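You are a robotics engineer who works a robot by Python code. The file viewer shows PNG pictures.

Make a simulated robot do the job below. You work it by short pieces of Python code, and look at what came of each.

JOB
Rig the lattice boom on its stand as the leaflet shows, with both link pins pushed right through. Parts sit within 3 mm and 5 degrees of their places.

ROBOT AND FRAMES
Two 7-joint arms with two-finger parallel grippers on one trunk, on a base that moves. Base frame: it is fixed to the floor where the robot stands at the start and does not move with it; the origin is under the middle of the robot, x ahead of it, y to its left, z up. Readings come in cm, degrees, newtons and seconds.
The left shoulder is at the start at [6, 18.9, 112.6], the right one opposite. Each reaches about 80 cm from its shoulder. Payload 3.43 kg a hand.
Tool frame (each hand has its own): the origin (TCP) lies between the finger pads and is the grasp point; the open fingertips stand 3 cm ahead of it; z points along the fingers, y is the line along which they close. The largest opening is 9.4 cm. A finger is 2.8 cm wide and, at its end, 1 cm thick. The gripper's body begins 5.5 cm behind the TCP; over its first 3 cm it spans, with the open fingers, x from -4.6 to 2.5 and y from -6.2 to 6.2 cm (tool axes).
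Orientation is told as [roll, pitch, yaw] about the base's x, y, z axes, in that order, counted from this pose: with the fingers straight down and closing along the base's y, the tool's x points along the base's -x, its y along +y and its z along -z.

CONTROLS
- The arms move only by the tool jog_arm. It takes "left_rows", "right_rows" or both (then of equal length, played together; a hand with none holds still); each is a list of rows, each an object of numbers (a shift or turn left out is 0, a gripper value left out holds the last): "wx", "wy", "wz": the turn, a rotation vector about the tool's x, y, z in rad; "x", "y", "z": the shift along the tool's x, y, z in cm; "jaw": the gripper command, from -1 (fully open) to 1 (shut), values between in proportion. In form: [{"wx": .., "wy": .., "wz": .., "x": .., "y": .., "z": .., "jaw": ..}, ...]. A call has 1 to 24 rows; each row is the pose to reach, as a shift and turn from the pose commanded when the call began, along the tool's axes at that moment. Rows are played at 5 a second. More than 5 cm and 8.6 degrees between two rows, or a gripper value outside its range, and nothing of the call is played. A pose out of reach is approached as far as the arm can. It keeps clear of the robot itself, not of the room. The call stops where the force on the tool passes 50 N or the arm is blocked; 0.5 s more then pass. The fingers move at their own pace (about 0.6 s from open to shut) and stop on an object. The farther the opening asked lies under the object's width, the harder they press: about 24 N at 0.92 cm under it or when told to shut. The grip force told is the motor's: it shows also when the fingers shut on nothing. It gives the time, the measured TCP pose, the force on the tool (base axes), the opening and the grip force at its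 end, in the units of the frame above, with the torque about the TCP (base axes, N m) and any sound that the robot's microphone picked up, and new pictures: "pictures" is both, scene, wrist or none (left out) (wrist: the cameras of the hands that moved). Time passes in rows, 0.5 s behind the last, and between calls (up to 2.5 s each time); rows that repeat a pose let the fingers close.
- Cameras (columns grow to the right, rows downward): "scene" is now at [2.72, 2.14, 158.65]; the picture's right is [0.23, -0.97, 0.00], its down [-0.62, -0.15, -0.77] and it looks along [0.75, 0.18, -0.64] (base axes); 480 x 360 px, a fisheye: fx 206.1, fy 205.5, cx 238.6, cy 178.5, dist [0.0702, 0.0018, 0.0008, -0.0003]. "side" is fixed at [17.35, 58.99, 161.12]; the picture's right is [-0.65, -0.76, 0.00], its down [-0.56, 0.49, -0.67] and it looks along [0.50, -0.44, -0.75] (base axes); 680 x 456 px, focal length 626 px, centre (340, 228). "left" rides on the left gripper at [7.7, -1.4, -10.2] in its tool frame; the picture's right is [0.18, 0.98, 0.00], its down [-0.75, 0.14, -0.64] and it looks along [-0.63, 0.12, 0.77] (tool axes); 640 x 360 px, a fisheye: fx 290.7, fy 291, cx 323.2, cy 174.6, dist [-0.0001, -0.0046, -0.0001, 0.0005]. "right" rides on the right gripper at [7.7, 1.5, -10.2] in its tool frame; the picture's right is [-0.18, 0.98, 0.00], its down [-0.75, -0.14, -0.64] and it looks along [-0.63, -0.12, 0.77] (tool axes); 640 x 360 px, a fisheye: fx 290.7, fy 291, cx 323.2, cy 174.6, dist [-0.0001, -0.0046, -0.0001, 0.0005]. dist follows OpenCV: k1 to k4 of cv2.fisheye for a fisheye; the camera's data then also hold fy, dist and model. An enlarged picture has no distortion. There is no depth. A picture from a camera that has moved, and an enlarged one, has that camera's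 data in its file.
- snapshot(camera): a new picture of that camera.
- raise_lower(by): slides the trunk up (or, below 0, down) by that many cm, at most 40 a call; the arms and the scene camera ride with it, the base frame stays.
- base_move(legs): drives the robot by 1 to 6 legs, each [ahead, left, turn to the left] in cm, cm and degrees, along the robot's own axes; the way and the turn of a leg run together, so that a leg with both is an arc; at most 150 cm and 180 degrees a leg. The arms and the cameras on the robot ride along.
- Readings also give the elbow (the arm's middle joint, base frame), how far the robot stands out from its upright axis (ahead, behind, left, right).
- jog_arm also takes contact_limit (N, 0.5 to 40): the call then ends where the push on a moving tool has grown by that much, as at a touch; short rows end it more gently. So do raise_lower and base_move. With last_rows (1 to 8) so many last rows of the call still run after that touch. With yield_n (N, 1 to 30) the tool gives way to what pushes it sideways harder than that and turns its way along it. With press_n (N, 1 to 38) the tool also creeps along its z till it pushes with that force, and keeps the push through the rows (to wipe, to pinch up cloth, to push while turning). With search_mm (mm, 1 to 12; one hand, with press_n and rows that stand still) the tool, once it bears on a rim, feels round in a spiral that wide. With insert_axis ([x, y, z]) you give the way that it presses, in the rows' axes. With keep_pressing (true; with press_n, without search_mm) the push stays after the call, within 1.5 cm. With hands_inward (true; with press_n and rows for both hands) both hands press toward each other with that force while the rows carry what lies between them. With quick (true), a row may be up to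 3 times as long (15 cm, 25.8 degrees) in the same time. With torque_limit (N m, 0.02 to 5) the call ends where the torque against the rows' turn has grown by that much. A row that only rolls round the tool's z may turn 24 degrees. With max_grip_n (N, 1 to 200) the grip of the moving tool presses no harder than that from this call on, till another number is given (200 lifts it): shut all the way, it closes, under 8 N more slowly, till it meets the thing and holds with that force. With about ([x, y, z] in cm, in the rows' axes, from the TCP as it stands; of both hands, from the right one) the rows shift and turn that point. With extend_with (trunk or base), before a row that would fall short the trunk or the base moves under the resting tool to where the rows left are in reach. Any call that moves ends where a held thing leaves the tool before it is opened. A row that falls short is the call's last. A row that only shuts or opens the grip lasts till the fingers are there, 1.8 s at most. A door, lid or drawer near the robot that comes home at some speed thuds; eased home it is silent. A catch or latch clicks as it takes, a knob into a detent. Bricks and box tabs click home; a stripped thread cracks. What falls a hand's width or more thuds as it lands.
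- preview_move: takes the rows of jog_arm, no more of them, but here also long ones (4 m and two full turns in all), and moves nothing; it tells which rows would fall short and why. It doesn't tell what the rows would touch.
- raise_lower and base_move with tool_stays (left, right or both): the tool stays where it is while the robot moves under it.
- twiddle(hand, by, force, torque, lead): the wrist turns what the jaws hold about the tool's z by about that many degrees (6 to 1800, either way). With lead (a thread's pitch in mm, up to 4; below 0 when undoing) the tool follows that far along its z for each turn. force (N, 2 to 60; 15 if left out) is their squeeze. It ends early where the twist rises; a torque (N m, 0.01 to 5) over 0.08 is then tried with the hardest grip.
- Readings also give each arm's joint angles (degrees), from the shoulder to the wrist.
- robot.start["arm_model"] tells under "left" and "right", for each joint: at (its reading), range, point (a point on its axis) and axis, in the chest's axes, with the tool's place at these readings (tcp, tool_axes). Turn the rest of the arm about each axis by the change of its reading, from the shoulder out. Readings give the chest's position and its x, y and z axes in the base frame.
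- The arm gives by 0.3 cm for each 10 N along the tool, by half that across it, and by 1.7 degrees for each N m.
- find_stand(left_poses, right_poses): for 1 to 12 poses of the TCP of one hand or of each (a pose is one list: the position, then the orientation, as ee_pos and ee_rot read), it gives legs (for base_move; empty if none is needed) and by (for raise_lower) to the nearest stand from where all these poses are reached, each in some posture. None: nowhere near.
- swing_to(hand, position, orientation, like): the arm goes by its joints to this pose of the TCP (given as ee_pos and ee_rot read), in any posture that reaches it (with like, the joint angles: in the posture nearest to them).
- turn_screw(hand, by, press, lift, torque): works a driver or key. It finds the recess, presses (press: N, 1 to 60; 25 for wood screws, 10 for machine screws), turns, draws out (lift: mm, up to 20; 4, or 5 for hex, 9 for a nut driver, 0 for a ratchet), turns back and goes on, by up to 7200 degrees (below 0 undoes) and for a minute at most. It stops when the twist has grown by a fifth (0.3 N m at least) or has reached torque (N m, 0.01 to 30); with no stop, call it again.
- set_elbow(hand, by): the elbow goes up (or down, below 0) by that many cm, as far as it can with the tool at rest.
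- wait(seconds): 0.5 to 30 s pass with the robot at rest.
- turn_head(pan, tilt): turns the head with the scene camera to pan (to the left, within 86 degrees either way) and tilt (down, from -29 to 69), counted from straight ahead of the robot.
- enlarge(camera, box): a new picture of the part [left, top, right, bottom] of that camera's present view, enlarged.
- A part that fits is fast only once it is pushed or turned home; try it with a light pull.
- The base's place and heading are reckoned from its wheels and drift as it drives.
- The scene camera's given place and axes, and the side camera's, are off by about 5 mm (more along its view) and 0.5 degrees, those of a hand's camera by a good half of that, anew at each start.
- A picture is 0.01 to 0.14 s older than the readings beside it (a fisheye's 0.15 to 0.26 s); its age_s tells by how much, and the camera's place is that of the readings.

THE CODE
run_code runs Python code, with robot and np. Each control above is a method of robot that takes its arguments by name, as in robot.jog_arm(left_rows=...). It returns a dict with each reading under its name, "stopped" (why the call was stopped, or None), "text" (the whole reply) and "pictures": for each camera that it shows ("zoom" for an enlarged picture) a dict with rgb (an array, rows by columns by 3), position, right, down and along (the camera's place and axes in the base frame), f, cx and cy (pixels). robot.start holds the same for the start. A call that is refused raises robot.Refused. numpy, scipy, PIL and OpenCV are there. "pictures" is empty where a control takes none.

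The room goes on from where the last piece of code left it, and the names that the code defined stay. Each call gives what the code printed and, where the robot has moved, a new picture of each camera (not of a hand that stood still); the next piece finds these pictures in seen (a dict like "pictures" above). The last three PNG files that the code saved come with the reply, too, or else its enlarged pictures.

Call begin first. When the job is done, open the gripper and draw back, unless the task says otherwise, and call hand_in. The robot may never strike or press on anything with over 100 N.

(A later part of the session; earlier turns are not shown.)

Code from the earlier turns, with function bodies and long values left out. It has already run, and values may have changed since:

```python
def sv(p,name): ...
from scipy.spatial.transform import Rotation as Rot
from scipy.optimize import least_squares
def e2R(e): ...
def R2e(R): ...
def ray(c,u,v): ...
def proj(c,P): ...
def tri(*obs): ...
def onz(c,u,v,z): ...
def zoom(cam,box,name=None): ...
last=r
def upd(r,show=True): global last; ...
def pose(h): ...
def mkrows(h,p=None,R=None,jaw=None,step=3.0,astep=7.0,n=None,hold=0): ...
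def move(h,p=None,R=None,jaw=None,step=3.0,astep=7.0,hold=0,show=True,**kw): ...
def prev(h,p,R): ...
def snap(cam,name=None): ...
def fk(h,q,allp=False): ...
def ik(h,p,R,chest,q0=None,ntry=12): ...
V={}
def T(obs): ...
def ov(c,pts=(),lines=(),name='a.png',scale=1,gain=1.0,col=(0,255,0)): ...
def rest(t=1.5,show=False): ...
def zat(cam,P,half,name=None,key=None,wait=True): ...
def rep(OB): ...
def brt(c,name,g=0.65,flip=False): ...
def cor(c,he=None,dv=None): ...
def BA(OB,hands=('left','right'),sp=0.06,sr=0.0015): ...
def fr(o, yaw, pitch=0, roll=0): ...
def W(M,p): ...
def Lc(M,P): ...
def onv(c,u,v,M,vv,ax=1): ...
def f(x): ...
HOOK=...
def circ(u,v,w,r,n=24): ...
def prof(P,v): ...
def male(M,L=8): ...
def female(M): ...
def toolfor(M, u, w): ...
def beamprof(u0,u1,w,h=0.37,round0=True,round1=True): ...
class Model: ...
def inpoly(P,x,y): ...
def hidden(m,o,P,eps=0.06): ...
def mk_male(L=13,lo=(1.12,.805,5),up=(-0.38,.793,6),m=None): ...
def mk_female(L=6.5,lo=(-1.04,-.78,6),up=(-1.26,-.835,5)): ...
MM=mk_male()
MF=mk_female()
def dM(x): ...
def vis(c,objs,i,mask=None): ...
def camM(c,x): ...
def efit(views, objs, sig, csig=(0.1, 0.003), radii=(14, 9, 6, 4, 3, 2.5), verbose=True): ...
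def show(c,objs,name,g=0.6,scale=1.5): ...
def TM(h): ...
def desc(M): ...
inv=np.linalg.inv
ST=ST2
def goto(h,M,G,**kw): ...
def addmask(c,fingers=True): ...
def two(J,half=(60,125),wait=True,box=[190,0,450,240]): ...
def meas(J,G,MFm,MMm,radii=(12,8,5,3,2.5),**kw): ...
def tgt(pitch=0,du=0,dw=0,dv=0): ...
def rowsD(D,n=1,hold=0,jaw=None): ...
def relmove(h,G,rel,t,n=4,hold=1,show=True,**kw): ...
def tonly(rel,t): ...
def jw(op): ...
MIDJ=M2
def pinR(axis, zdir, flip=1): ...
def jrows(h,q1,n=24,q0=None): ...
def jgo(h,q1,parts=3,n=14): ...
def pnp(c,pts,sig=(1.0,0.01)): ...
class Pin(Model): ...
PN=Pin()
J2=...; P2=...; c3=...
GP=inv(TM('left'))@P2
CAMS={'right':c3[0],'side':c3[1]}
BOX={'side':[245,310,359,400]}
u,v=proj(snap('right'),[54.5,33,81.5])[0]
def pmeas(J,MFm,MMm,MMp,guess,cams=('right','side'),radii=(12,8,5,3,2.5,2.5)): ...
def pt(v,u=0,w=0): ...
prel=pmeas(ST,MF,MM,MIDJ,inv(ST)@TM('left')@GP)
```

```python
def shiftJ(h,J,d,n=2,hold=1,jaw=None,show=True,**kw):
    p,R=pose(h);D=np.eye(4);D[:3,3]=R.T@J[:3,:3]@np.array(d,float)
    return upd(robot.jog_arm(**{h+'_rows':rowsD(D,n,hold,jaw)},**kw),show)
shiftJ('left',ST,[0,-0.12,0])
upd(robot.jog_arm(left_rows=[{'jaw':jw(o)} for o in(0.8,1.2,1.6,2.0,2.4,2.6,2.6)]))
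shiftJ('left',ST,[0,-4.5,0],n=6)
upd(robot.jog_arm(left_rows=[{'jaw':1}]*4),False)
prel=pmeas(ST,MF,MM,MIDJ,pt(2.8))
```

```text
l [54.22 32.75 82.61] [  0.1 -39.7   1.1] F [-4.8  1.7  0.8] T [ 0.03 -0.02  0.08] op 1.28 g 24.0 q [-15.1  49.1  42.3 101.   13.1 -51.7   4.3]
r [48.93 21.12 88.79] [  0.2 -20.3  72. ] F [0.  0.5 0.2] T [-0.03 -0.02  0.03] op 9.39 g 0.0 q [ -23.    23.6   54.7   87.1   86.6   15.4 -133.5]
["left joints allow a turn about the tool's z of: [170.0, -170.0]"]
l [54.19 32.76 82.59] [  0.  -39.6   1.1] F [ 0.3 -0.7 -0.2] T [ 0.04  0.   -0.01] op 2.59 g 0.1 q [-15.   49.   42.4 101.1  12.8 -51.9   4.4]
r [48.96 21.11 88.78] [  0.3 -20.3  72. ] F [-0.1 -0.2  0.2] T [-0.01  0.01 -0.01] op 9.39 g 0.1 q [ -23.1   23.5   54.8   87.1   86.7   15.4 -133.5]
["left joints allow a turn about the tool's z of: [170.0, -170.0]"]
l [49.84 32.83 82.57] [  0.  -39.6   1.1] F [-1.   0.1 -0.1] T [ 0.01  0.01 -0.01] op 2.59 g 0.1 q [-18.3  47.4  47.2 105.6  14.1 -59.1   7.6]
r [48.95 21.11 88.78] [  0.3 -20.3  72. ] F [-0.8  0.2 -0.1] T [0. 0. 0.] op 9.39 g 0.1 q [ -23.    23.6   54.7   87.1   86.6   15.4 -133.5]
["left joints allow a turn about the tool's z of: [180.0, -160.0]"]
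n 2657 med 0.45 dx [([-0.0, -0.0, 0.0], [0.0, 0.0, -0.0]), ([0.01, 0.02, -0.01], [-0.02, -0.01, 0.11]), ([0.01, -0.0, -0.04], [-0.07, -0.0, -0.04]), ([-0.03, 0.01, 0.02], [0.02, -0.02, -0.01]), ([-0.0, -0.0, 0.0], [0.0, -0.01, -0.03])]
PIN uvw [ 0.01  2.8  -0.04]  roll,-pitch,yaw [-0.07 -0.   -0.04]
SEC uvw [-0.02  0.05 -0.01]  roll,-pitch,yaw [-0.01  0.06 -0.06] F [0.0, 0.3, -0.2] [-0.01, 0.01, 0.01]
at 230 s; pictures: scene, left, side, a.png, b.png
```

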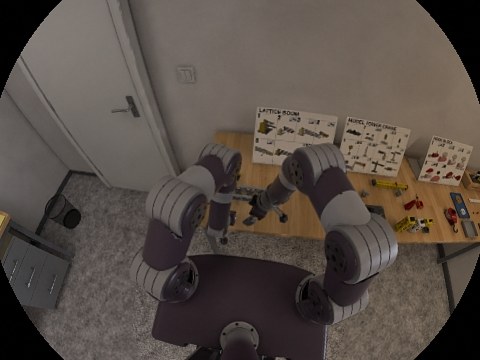

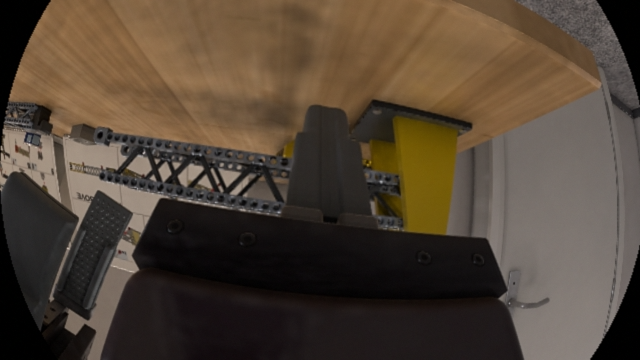

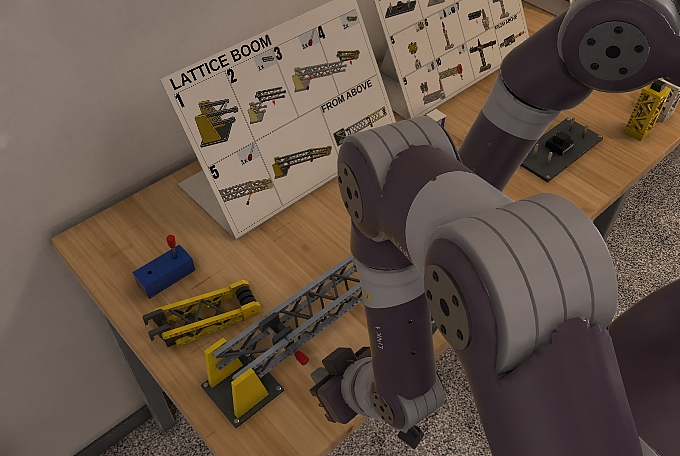

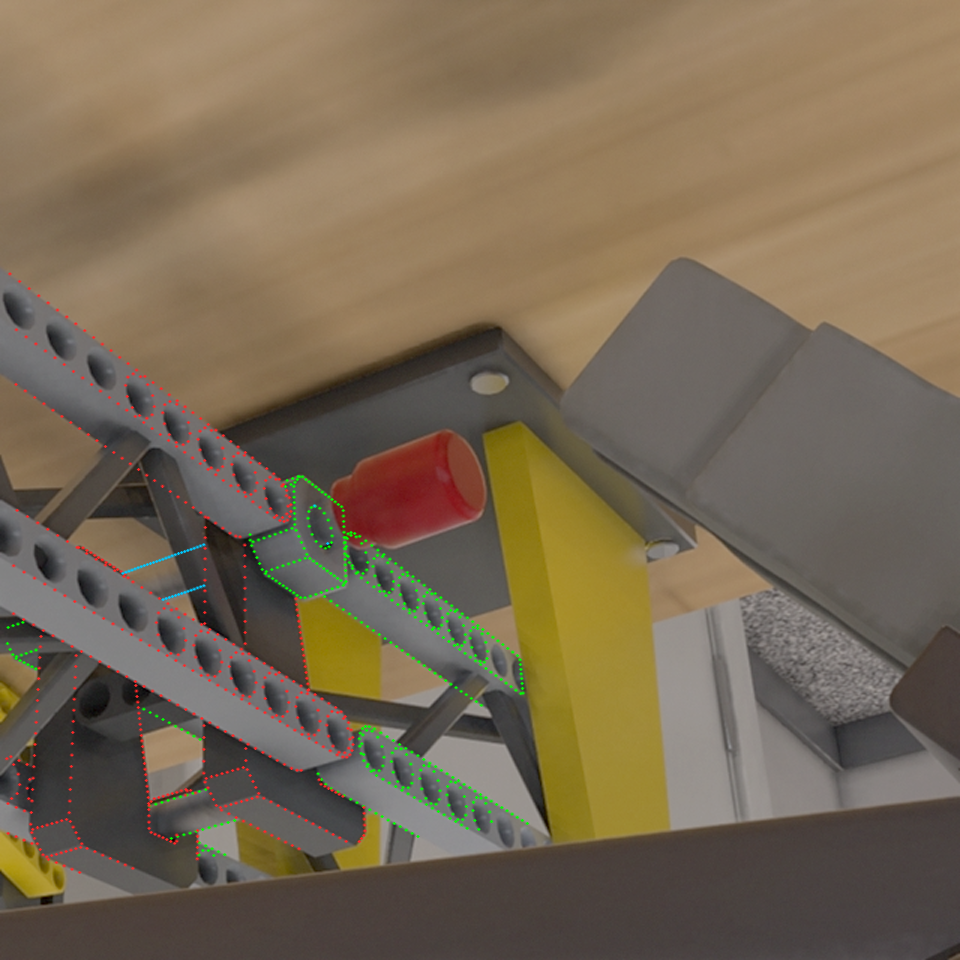

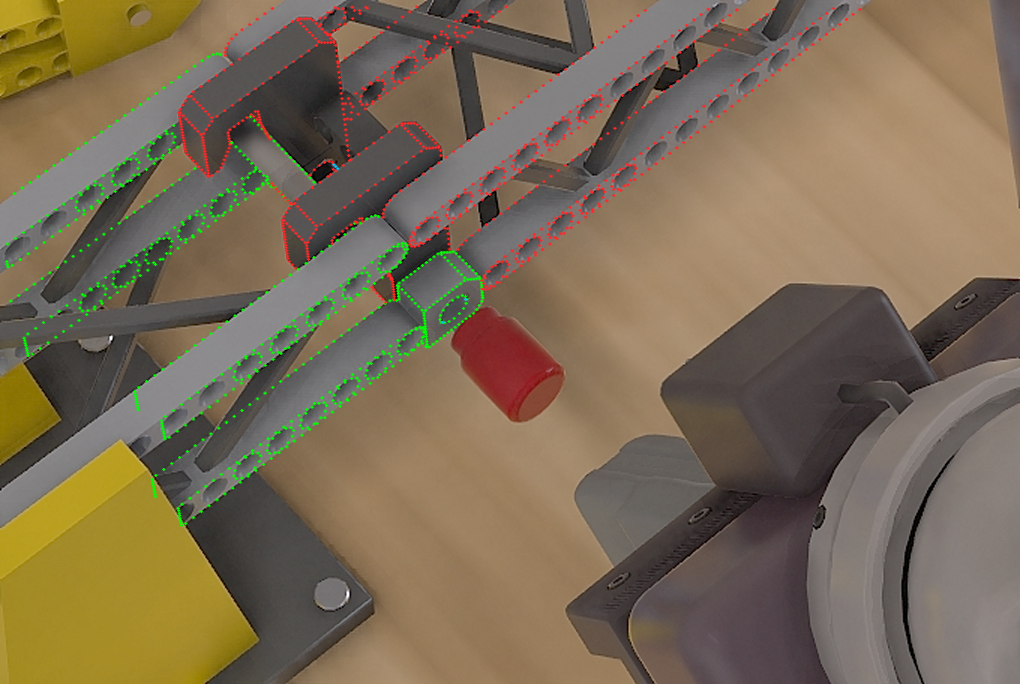

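```python
hd=tri((CAMS['right'],466/1.5,474/1.5),(CAMS['side'],541/1.5,396/1.5));print('head end',Lc(ST,hd[0]),hd[1])
cn=Lc(ST,W(TM('left'),[-1.35,0,2.95]))[0];print('corner',cn)
shiftJ('left',ST,[0,0.6,-cn[2]+0.05],n=2,show=False)
shiftJ('left',ST,[0,2.2,0],n=18,contact_limit=8)
rest(1,True);print('corner',Lc(ST,W(TM('left'),[-1.35,0,2.95]))[0])
brt(zoom('side',BOX['side']),'b.png');brt(zoom('right',BOX['right']),'a.png')
```

```text
head end [[ 0.04 -5.33  0.  ]] [0. 0.]
corner [-0.04 -7.4  -0.11]
l [52.14 32.96 82.73] [  0.3 -39.2   0.9] F [-0.4 -0.5  0. ] T [-0.01 -0.01  0.01] op 0.01 g 18.5 q [-16.   47.7  44.7 103.3  13.2 -54.5   5.4]
r [48.95 21.1  88.78] [  0.3 -20.3  72. ] F [-0.8 -0.3  0.1] T [ 0.02  0.01 -0.01] op 9.39 g 0.1 q [ -23.    23.6   54.8   87.1   86.7   15.4 -133.5]
STOPPED stopped in row 19 (left hand): the force on the tool changed by as much as was asked; the commanded pose now lies on the row's line, as far along as the tool got
["left joints allow a turn about the tool's z of: [170.0, -170.0]", "stopped in row 19 (left hand): the force on the tool changed by as much as was asked; the commanded pose now lies on the row's line, as far along as the tool got"]
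l [52.13 32.96 82.73] [  0.3 -39.3   0.9] F [-0.4  0.6  0.7] T [-0.03 -0.04  0.02] op 0.01 g 19.4 q [-16.1  47.8  44.7 103.3  13.2 -54.6   5.4]
r [48.95 21.11 88.78] [  0.3 -20.3  72. ] F [-0.1 -0.4 -0.5] T [-0.02  0.01  0.  ] op 9.39 g 0.0 q [ -23.1   23.6   54.8   87.1   86.6   15.4 -133.5]
corner [-0.14 -5.1   0.01]
at 236 s; pictures: scene, left, side, b.png, a.png
```

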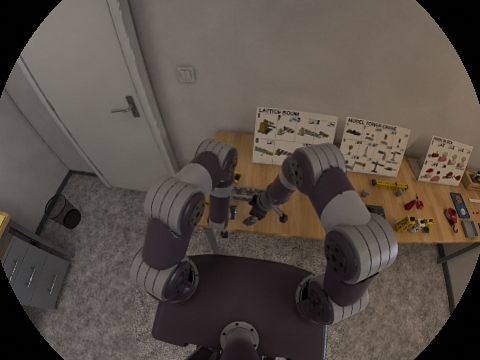

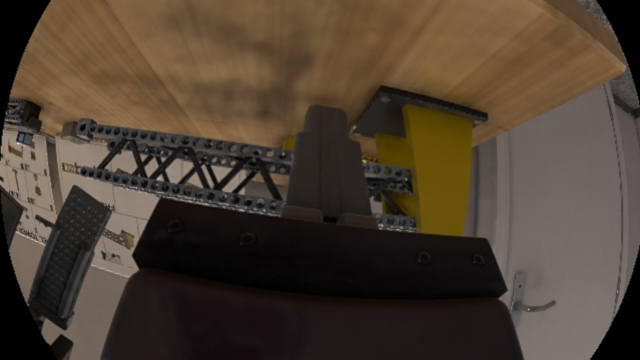

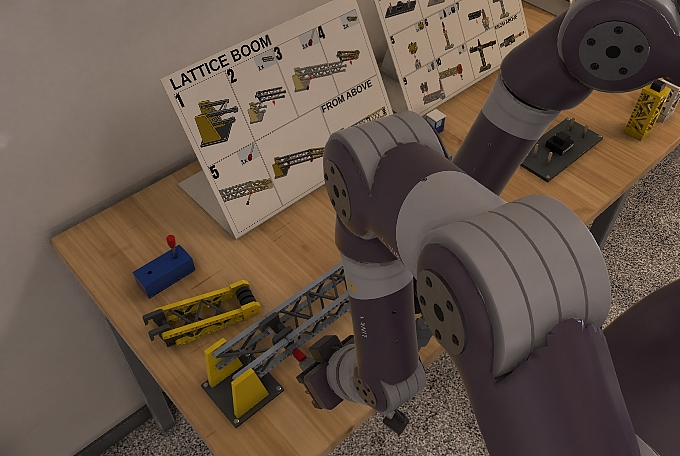

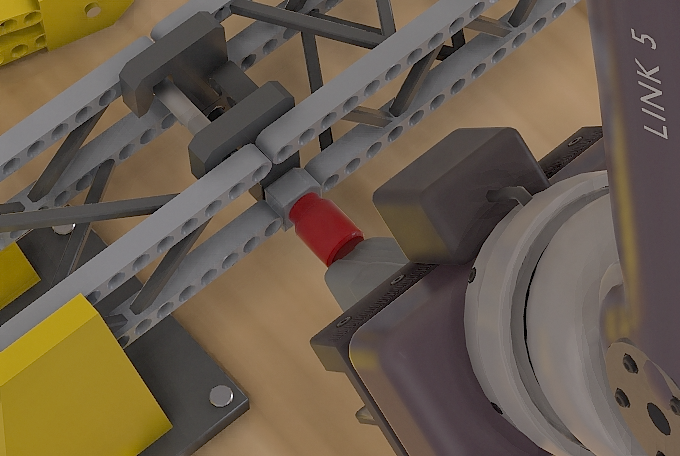

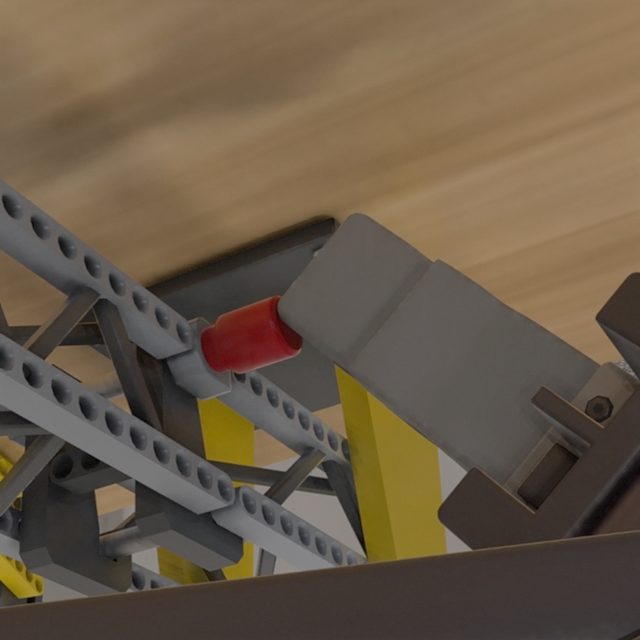

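```python
shiftJ('left',ST,[0,-5,0],n=5,show=False)
prel=pmeas(ST,MF,MM,MIDJ,pt(3.25))
c=snap('right');u,v=proj(c,W(ST,[0,-3.3,0]))[0];z=zoom('right',[int(u-25),int(v-30),int(u+35),int(v+30)]);brt(z,'c.png')
```

```text
n 2630 med 0.44 dx [([-0.0, -0.0, 0.0], [0.0, 0.0, -0.0]), ([0.01, 0.02, -0.0], [-0.03, -0.02, 0.11]), ([-0.03, 0.0, -0.08], [0.21, -0.0, 0.04]), ([0.0, 0.01, 0.01], [0.02, 0.0, 0.0]), ([-0.0, -0.0, -0.0], [-0.0, -0.0, -0.01])]
PIN uvw [-0.03  3.25 -0.08]  roll,-pitch,yaw [ 0.21 -0.    0.04]
SEC uvw [-0.02  0.05 -0.01]  roll,-pitch,yaw [-0.01  0.04 -0.06] F [0.6, 0.6, 0.6] [0.02, -0.02, 0.01]
at 239 s; pictures: scene, left, side, a.png, b.png, c.png
```

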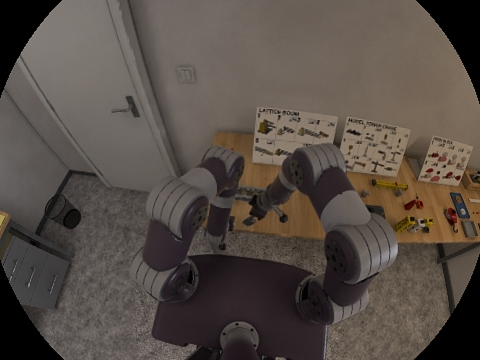

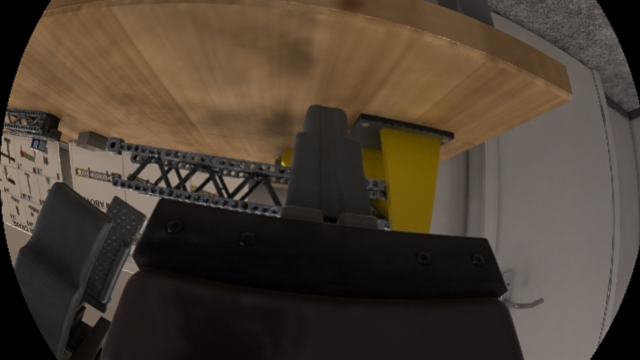

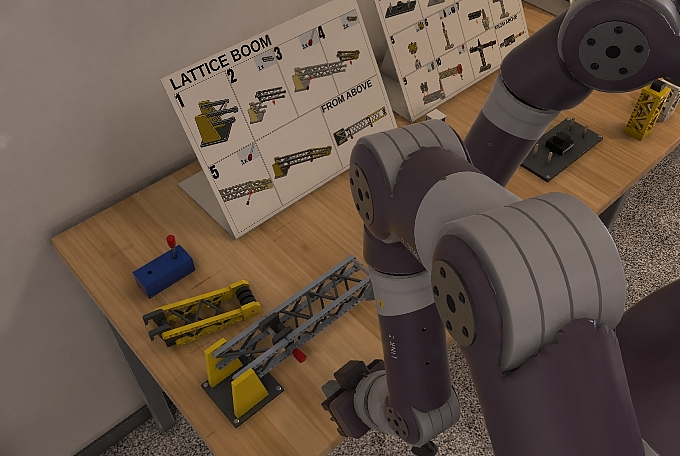

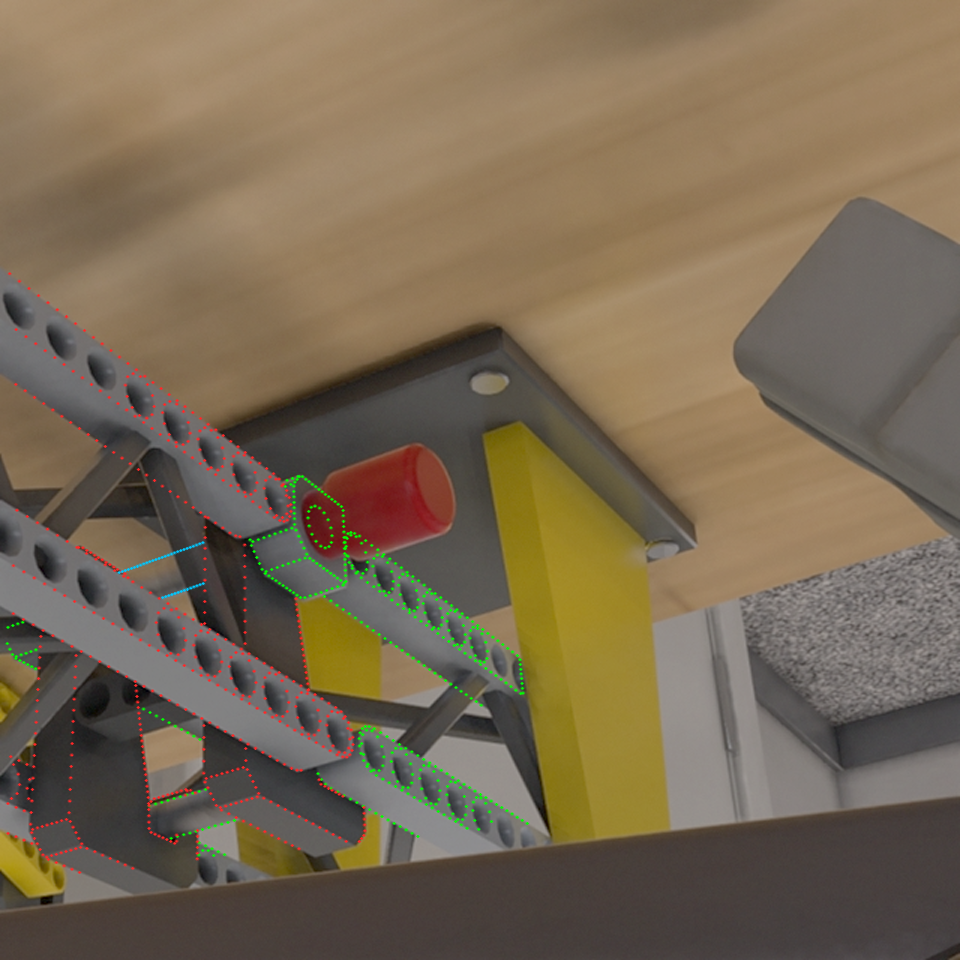

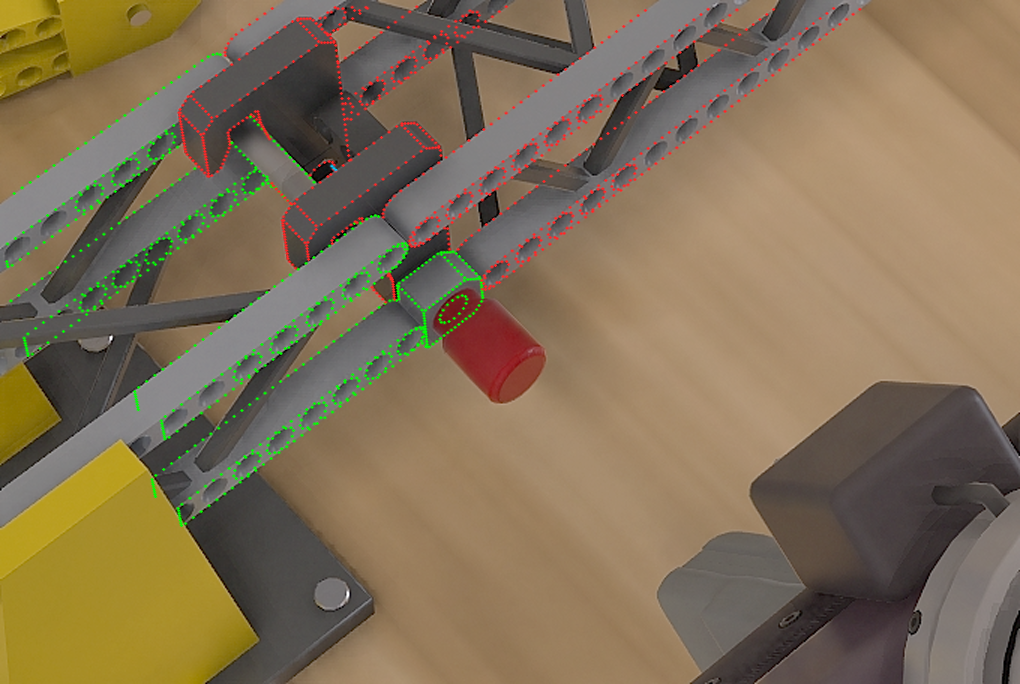

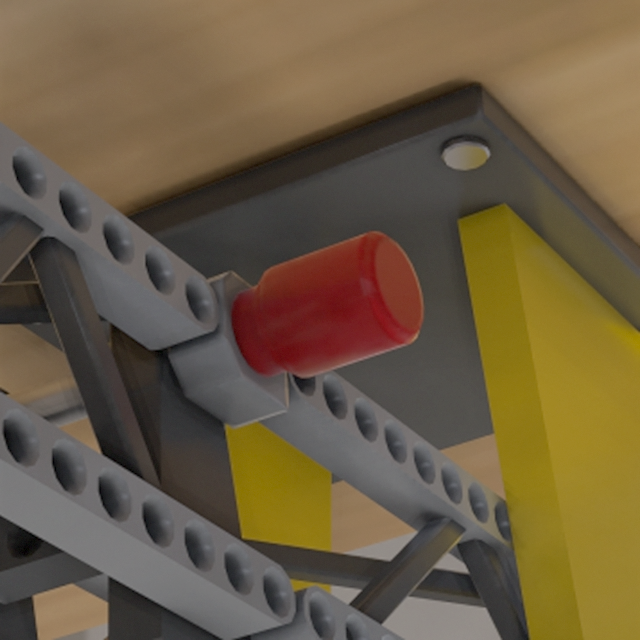

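```python
print('head end',Lc(ST,tri((CAMS['right'],435/1.5,488/1.5),(CAMS['side'],521/1.5,378/1.5))[0]))
move('right',[47,14,97],[0,-10,60],show=False);move('right',[44,2,99],[0,0,20],show=False)
move('left',[47,35,92],[0,-35,0],jaw=-1,show=False);move('left',[54,40,98],[0,0,0],show=False)
r=upd(robot.base_move(legs=[[12,-5,0]]));ch=np.array(last['chest position']);print(r['robot x, y, heading'],ch)
move('left',[64,40,93],[0,-8,-12])
brt(zat('left',[74,40,78],100,None,'T1'),'a.png')
```

```text
head end [[-0.   -4.79  0.03]]
l [66.16 34.96 97.91] [0.2 0.  0.1] F [-0.1  0.2  0. ] T [-0.01 -0.02 -0.04] op 9.4 g 0.0 q [  1.2  41.4  -6.  119.2  -0.2  25.5  -1.1]
r [56.14 -3.28 99.25] [-0.1 -0.1 20.3] F [ 0.6 -0.3  0.5] T [0.   0.01 0.05] op 9.39 g 0.2 q [ -1.1  30.2  -5.9 142.9  -0.6  12.6 -18.4]
[22.75, 15.06, 0.1] [ 23.02  15.08 118.62]
l [64.1  39.97 93.18] [ -0.2  -8.  -12. ] F [-1.2 -0.4 -0.5] T [ 0.    0.02 -0.05] op 9.4 g 0.1 q [ 11.5  39.    7.8 120.9  35.    6.  -58.3]
r [56.17 -3.28 99.22] [-0.1 -0.1 20.3] F [-0.2  0.  -1. ] T [0.02 0.01 0.01] op 9.39 g 0.0 q [ -1.1  30.3  -5.9 142.7  -0.6  12.6 -18.4]
["left joints allow a turn about the tool's z of: [130.0, -240.0]"]
at 250 s; pictures: scene, right, left, side, a.png
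```

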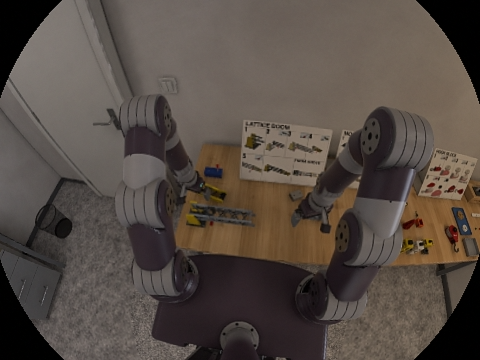

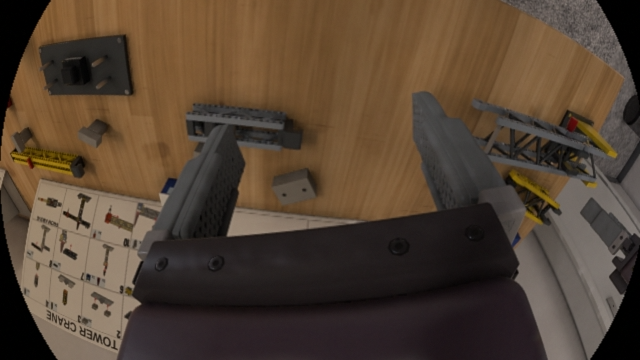

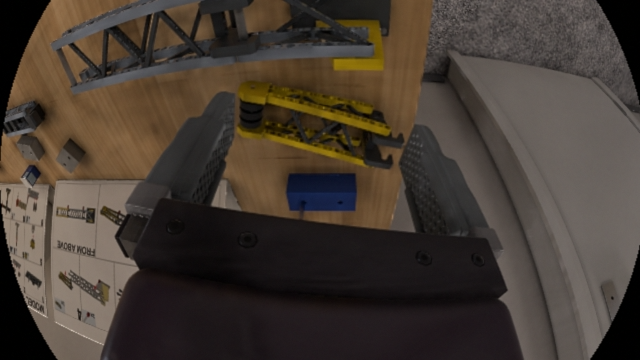

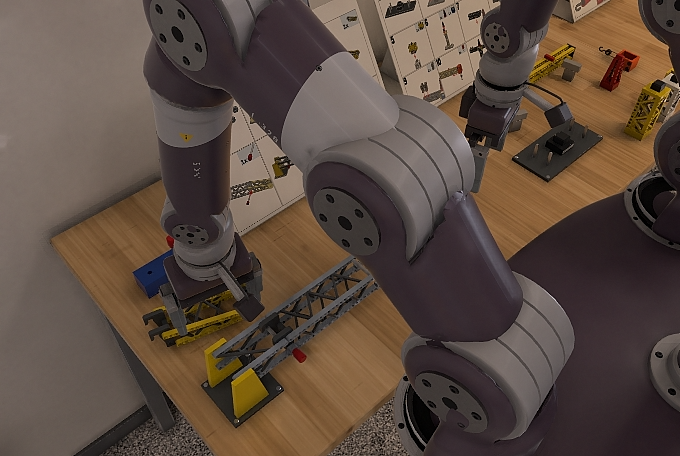

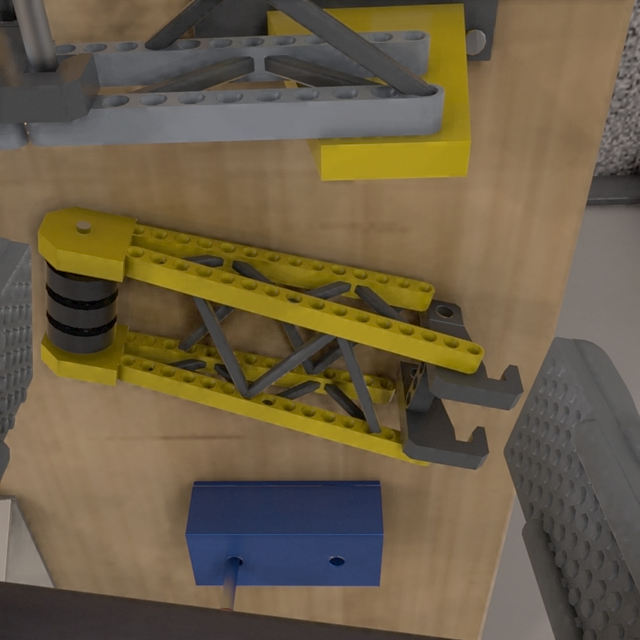

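```python
move('left',[66,43,90.5],[0,-10,-15],show=False)
brt(addmask(zat('left',[75,43,78.5],70,None,'T2')),'a.png')
move('left',[75,50,90],[0,0,-100],show=False)
brt(addmask(zat('left',[75,42,78.5],75,None,'T3')),'b.png')
```

```text
at 257 s; pictures: scene, left, side, a.png, b.png
```

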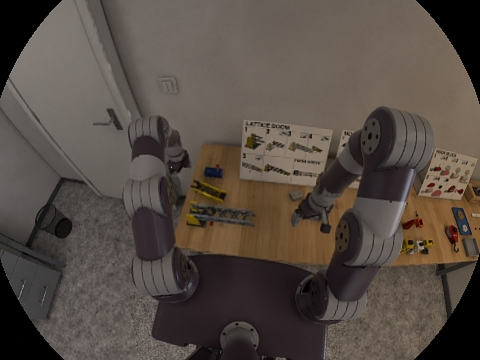

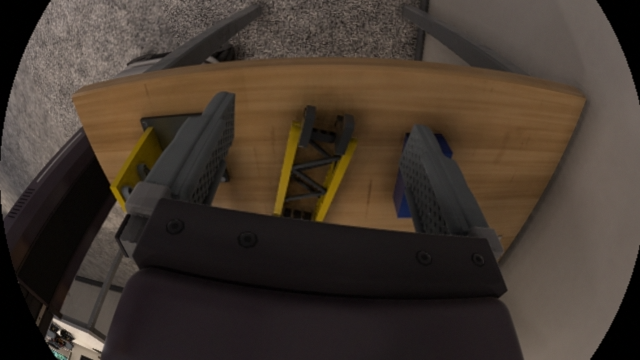

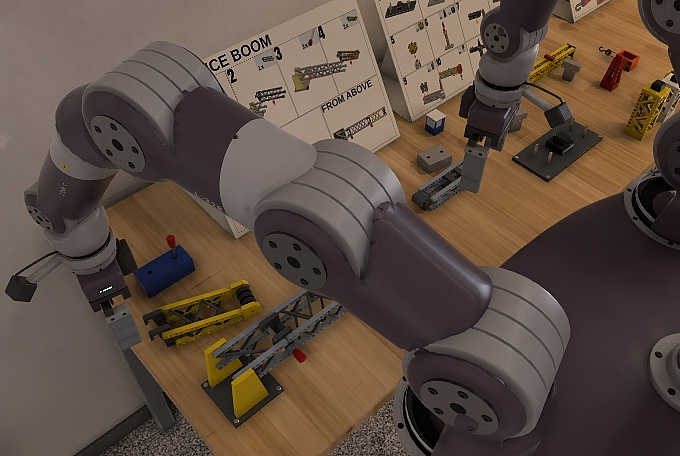

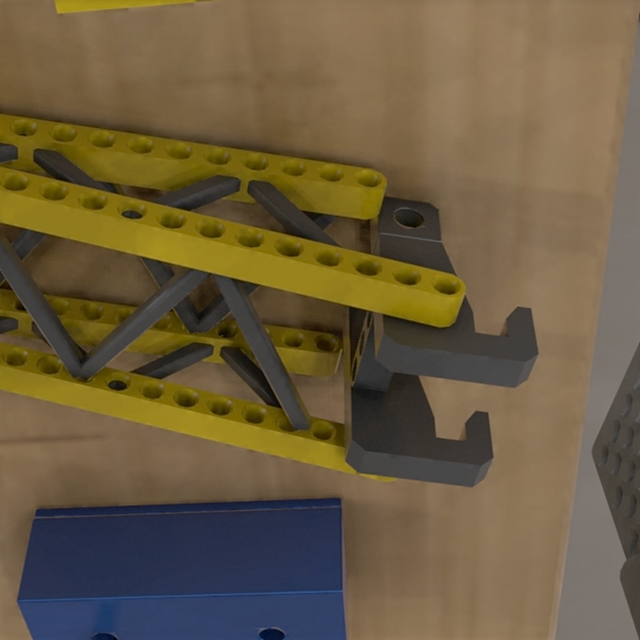

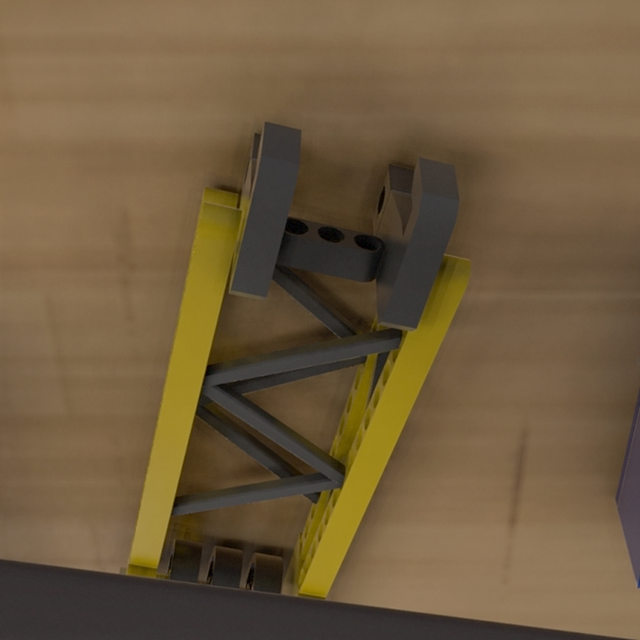

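```python
def objpnp(obs,M0):
    f=lambda x:np.concatenate([(proj(cor(V[k]),W(M0@dM(x),P))[0]-uv) for k,P,uv in obs])
    s=least_squares(f,np.zeros(6));print(s.fun.round(1));return M0@dM(s.x)
obs=[('T2',[0,-1.92,0],(408,217)),('T2',[-2.44,-1.92,2.49],(527,308)),('T2',[-1.89,-1.92,3.5],(503,338)),('T2',[-2.44,1.2,2.49],(487,413)),('T2',[0.36,1.92,4.2],(361,471)),
('T3',[-2.44,-1.92,2.49],(265,123)),('T3',[-2.44,-1.2,2.49],(301,130)),('T3',[-2.44,1.2,2.49],(420,158)),('T3',[-2.44,1.92,2.49],(455,166)),('T3',[0.7,-1.92,3.87],(230,294)),('T3',[0.7,1.92,3.87],(415,330))]
TP=objpnp(obs,fr([75.5,44,76.7],-17))
mp=Model()
for sg in(-1,1):
    a,b=sorted((sg*1.2,sg*1.92));mp.prism(HOOK,a,b)
    for v in(a,b): mp.ring(0,v,0,.33,16)
(TP,),cc=efit([V['T2'],V['T3']],[(mp,TP)],[(0.2,0.02)],csig=(0.06,0.0015),radii=(5,3,2.5,2.5))
print(TP,Rot.from_matrix(TP[:3,:3]@fr([0,0,0],0)[:3,:3].T).as_euler('xyz',degrees=True))
for uv in[(369,177),(332,173),(217,155),(23,128),(446,285),(407,276),(211,229),(15,181)]: print(uv,onv(cc[0],*uv,TP,-2.78))
show(cc[0],[(mp,TP)],'a.png');show(cc[1],[(mp,TP)],'b.png')
print('sheave',onv(V['T1'],83,227,TP,-2.95))
```

```text
[-2.3  6.1 -5.   5.4 -3.4  4.2 -5.6  3.2 -7.   5.  -2.4 -3.9 -2.2 -2.9 -3.1 -4.5 -3.3 -4.7 -1.4 -5.5 -4.3 -4.8]
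n 896 med 0.61 dx [([0.04, -0.1, 0.14], [0.04, -1.72, -0.65]), ([-0.04, 0.08, 0.06], [-0.06, -0.05, 0.02]), ([-0.08, -0.06, -0.0], [0.05, -0.04, -0.01])]
[[-0.23  0.97 -0.   75.11]
 [-0.97 -0.23  0.01 44.76]
 [ 0.01  0.    1.   76.76]
 [ 0.    0.    0.    1.  ]] [ -0.42  -0.22 -13.18]
(369, 177) [ 1.08 -2.78 -0.02]
(332, 173) [ 1.88 -2.78  0.03]
(217, 155) [ 4.35 -2.78 -0.01]
(23, 128) [ 8.4  -2.78  0.03]
(446, 285) [-0.38 -2.78  3.22]
(407, 276) [ 0.4  -2.78  3.11]
(211, 229) [ 4.33 -2.78  2.5 ]
(15, 181) [ 8.28 -2.78  1.85]
sheave [13.57 -2.95  0.63]
at 257 s; pictures: a.png, b.png
```

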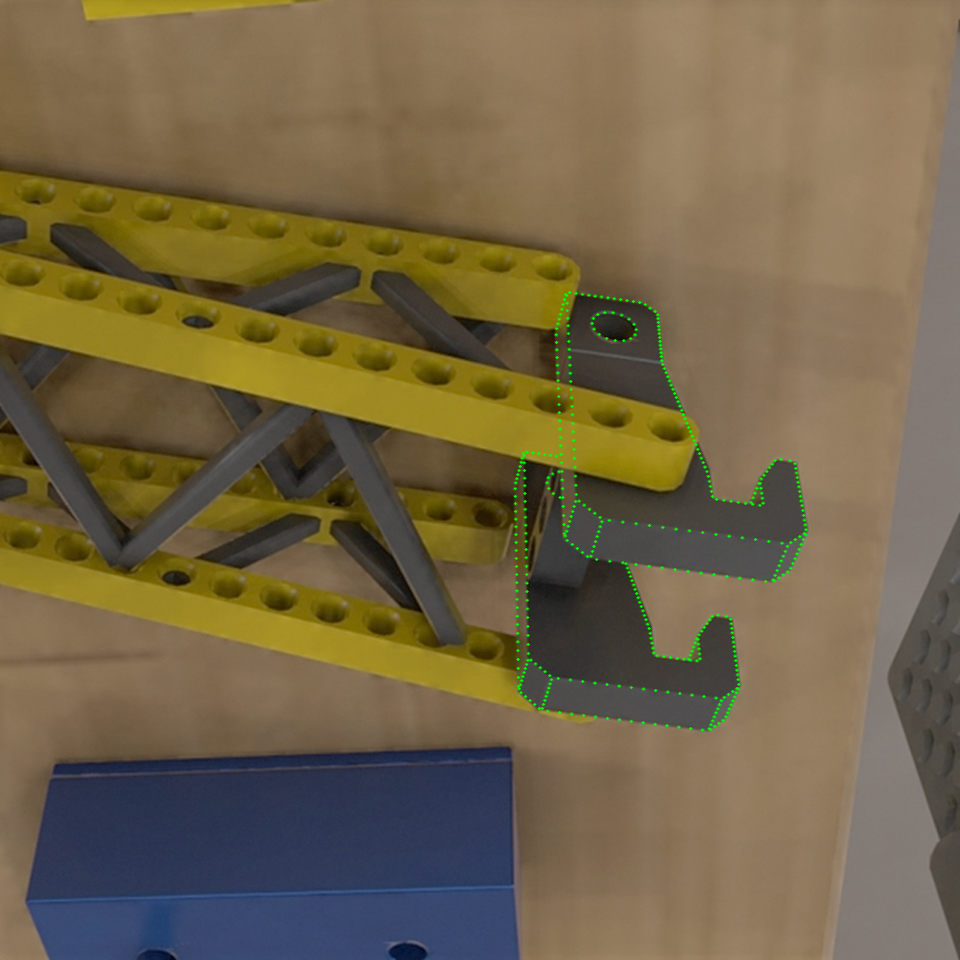

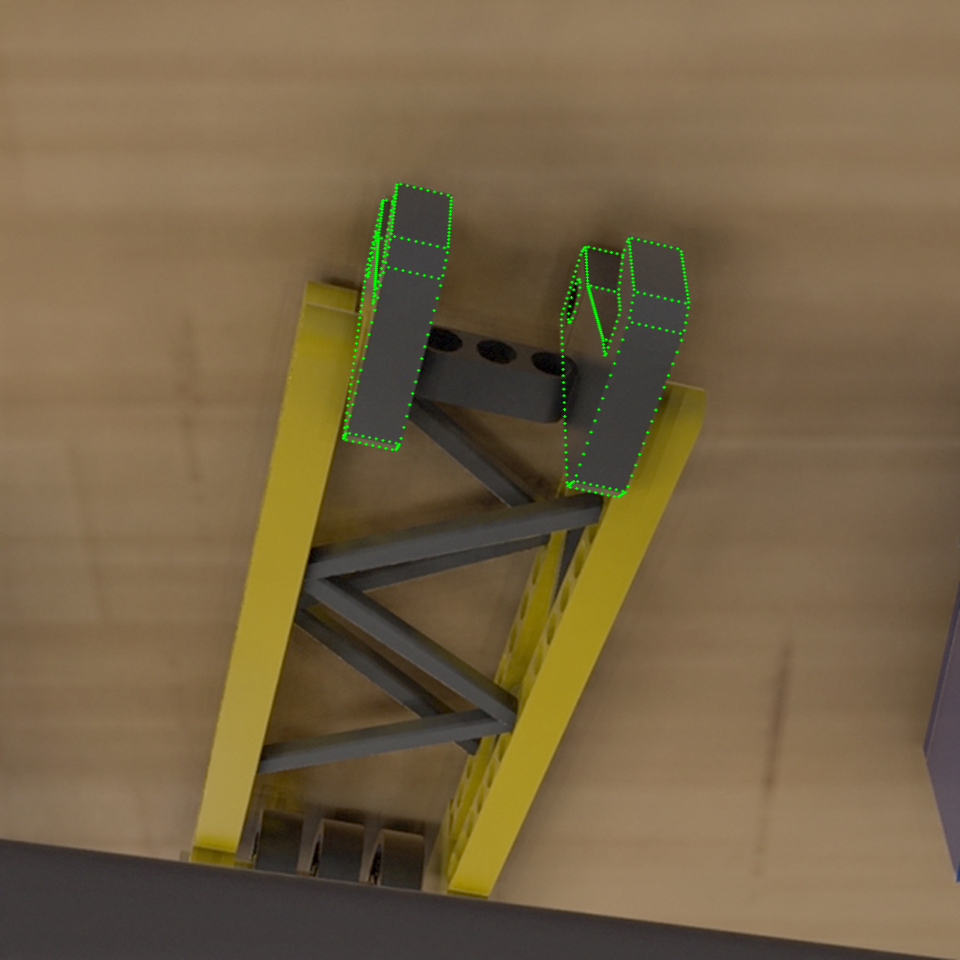

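```python
def mk_tip():
    m=Model();an=np.radians(-9.0);Rr=np.array([[np.cos(an),-np.sin(an)],[np.sin(an),np.cos(an)]])
    up=[tuple(Rr@np.array(p)+[-0.38,3.21]) for p in beamprof(-0.4,12,0,round1=False)]
    for sg in(-1,1):
        a,b=sorted((sg*1.2,sg*1.92));m.prism(HOOK,a,b)
        for v in(a,b): m.ring(0,v,0,.33,16)
        a,b=sorted((sg*2.0,sg*2.78))
        m.prism(beamprof(0.7,11.5,0,round1=False),a,b,cross=False);m.prism(up,a,b,cross=False)
        for i in range(7):
            q=Rr@[0.797*i,0]+[-0.38,3.21]
            for v in(a,b): m.ring(1.09+i*.813,v,0,.31);m.ring(q[0],v,q[1],.31)
    return m
MT=mk_tip();MF2=mk_female(L=9,lo=(-1.1,-.805,7),up=(-1.28,-.793,7))
print(onv(V['R_m1'],98,160,MIDJ,-2.78),onv(V['R_m1'],169,404,MIDJ,2.0))
L2=onv(V['R_m1'],98,160,MIDJ,-2.78)
(J2o,),cc=efit([V['R_m1']],[(MF2,MIDJ@dM([L2[0],0,0,0,0,0]))],[(0.1,0.005)],csig=(0.1,0.002),radii=(10,6,4,3,2.5))
print(desc(inv(ST)@J2o));show(cc[0],[(MF2,J2o)],'b.png')
(TP,),cc=efit([V['T2'],V['T3']],[(MT,TP)],[(0.2,0.02)],csig=(0.06,0.0015),radii=(5,3,2.5,2.5))
TP=fr(TP[:3,3],Rot.from_matrix(TP[:3,:3]@fr([0,0,0],0)[:3,:3].T).as_euler('xyz',degrees=True)[2])
gp,gR=toolfor(TP,3.8,2.62);print(gp,R2e(gR))
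move('left',gp+[0,0,8],gR,show=False)
move('left',gp+[0,0,5],gR,jaw=-0.65,step=1.5,contact_limit=5)
c=addmask(zat('left',W(TP,[2,0,2]),105),False);show(c,[(MT,TP)],'a.png')
```

```text
[17.3  -2.78  0.31] [17.33  2.    0.16]
n 1023 med 0.53 dx [([0.03, 0.07, -0.03], [0.14, 0.14, 0.01]), ([0.01, -0.03, -0.07], [0.04, -0.02, -0.01])]
uvw [17.3   0.04 -0.05]  roll,-pitch,yaw [ 0.16  0.2  -0.15]
n 2267 med 0.64 dx [([0.02, 0.09, -0.12], [-0.07, -0.37, 0.1]), ([-0.06, 0.05, -0.02], [-0.05, -0.09, 0.06]), ([-0.02, -0.07, -0.0], [0.04, 0.02, -0.06])]
[74.33 41.02 79.26] [   0.      0.   -103.07]
l [74.36 41.05 84.29] [  -0.2    0.2 -102.9] F [ 0.5 -0.3  0. ] T [ 0.01  0.02 -0.02] op 7.81 g 0.0 q [   8.5   63.6    8.1   80.8   -0.3   27.4 -111.3]
r [56.18 -3.21 99.21] [-0.1 -0.1 20.3] F [-0.1  0.6  0.2] T [0.03 0.   0.04] op 9.39 g 0.0 q [ -1.1  30.2  -5.9 142.8  -0.6  12.5 -18.4]
["left joints allow a turn about the tool's z of: [60.0, -280.0]"]
at 261 s; pictures: scene, left, side, b.png, a.png
```

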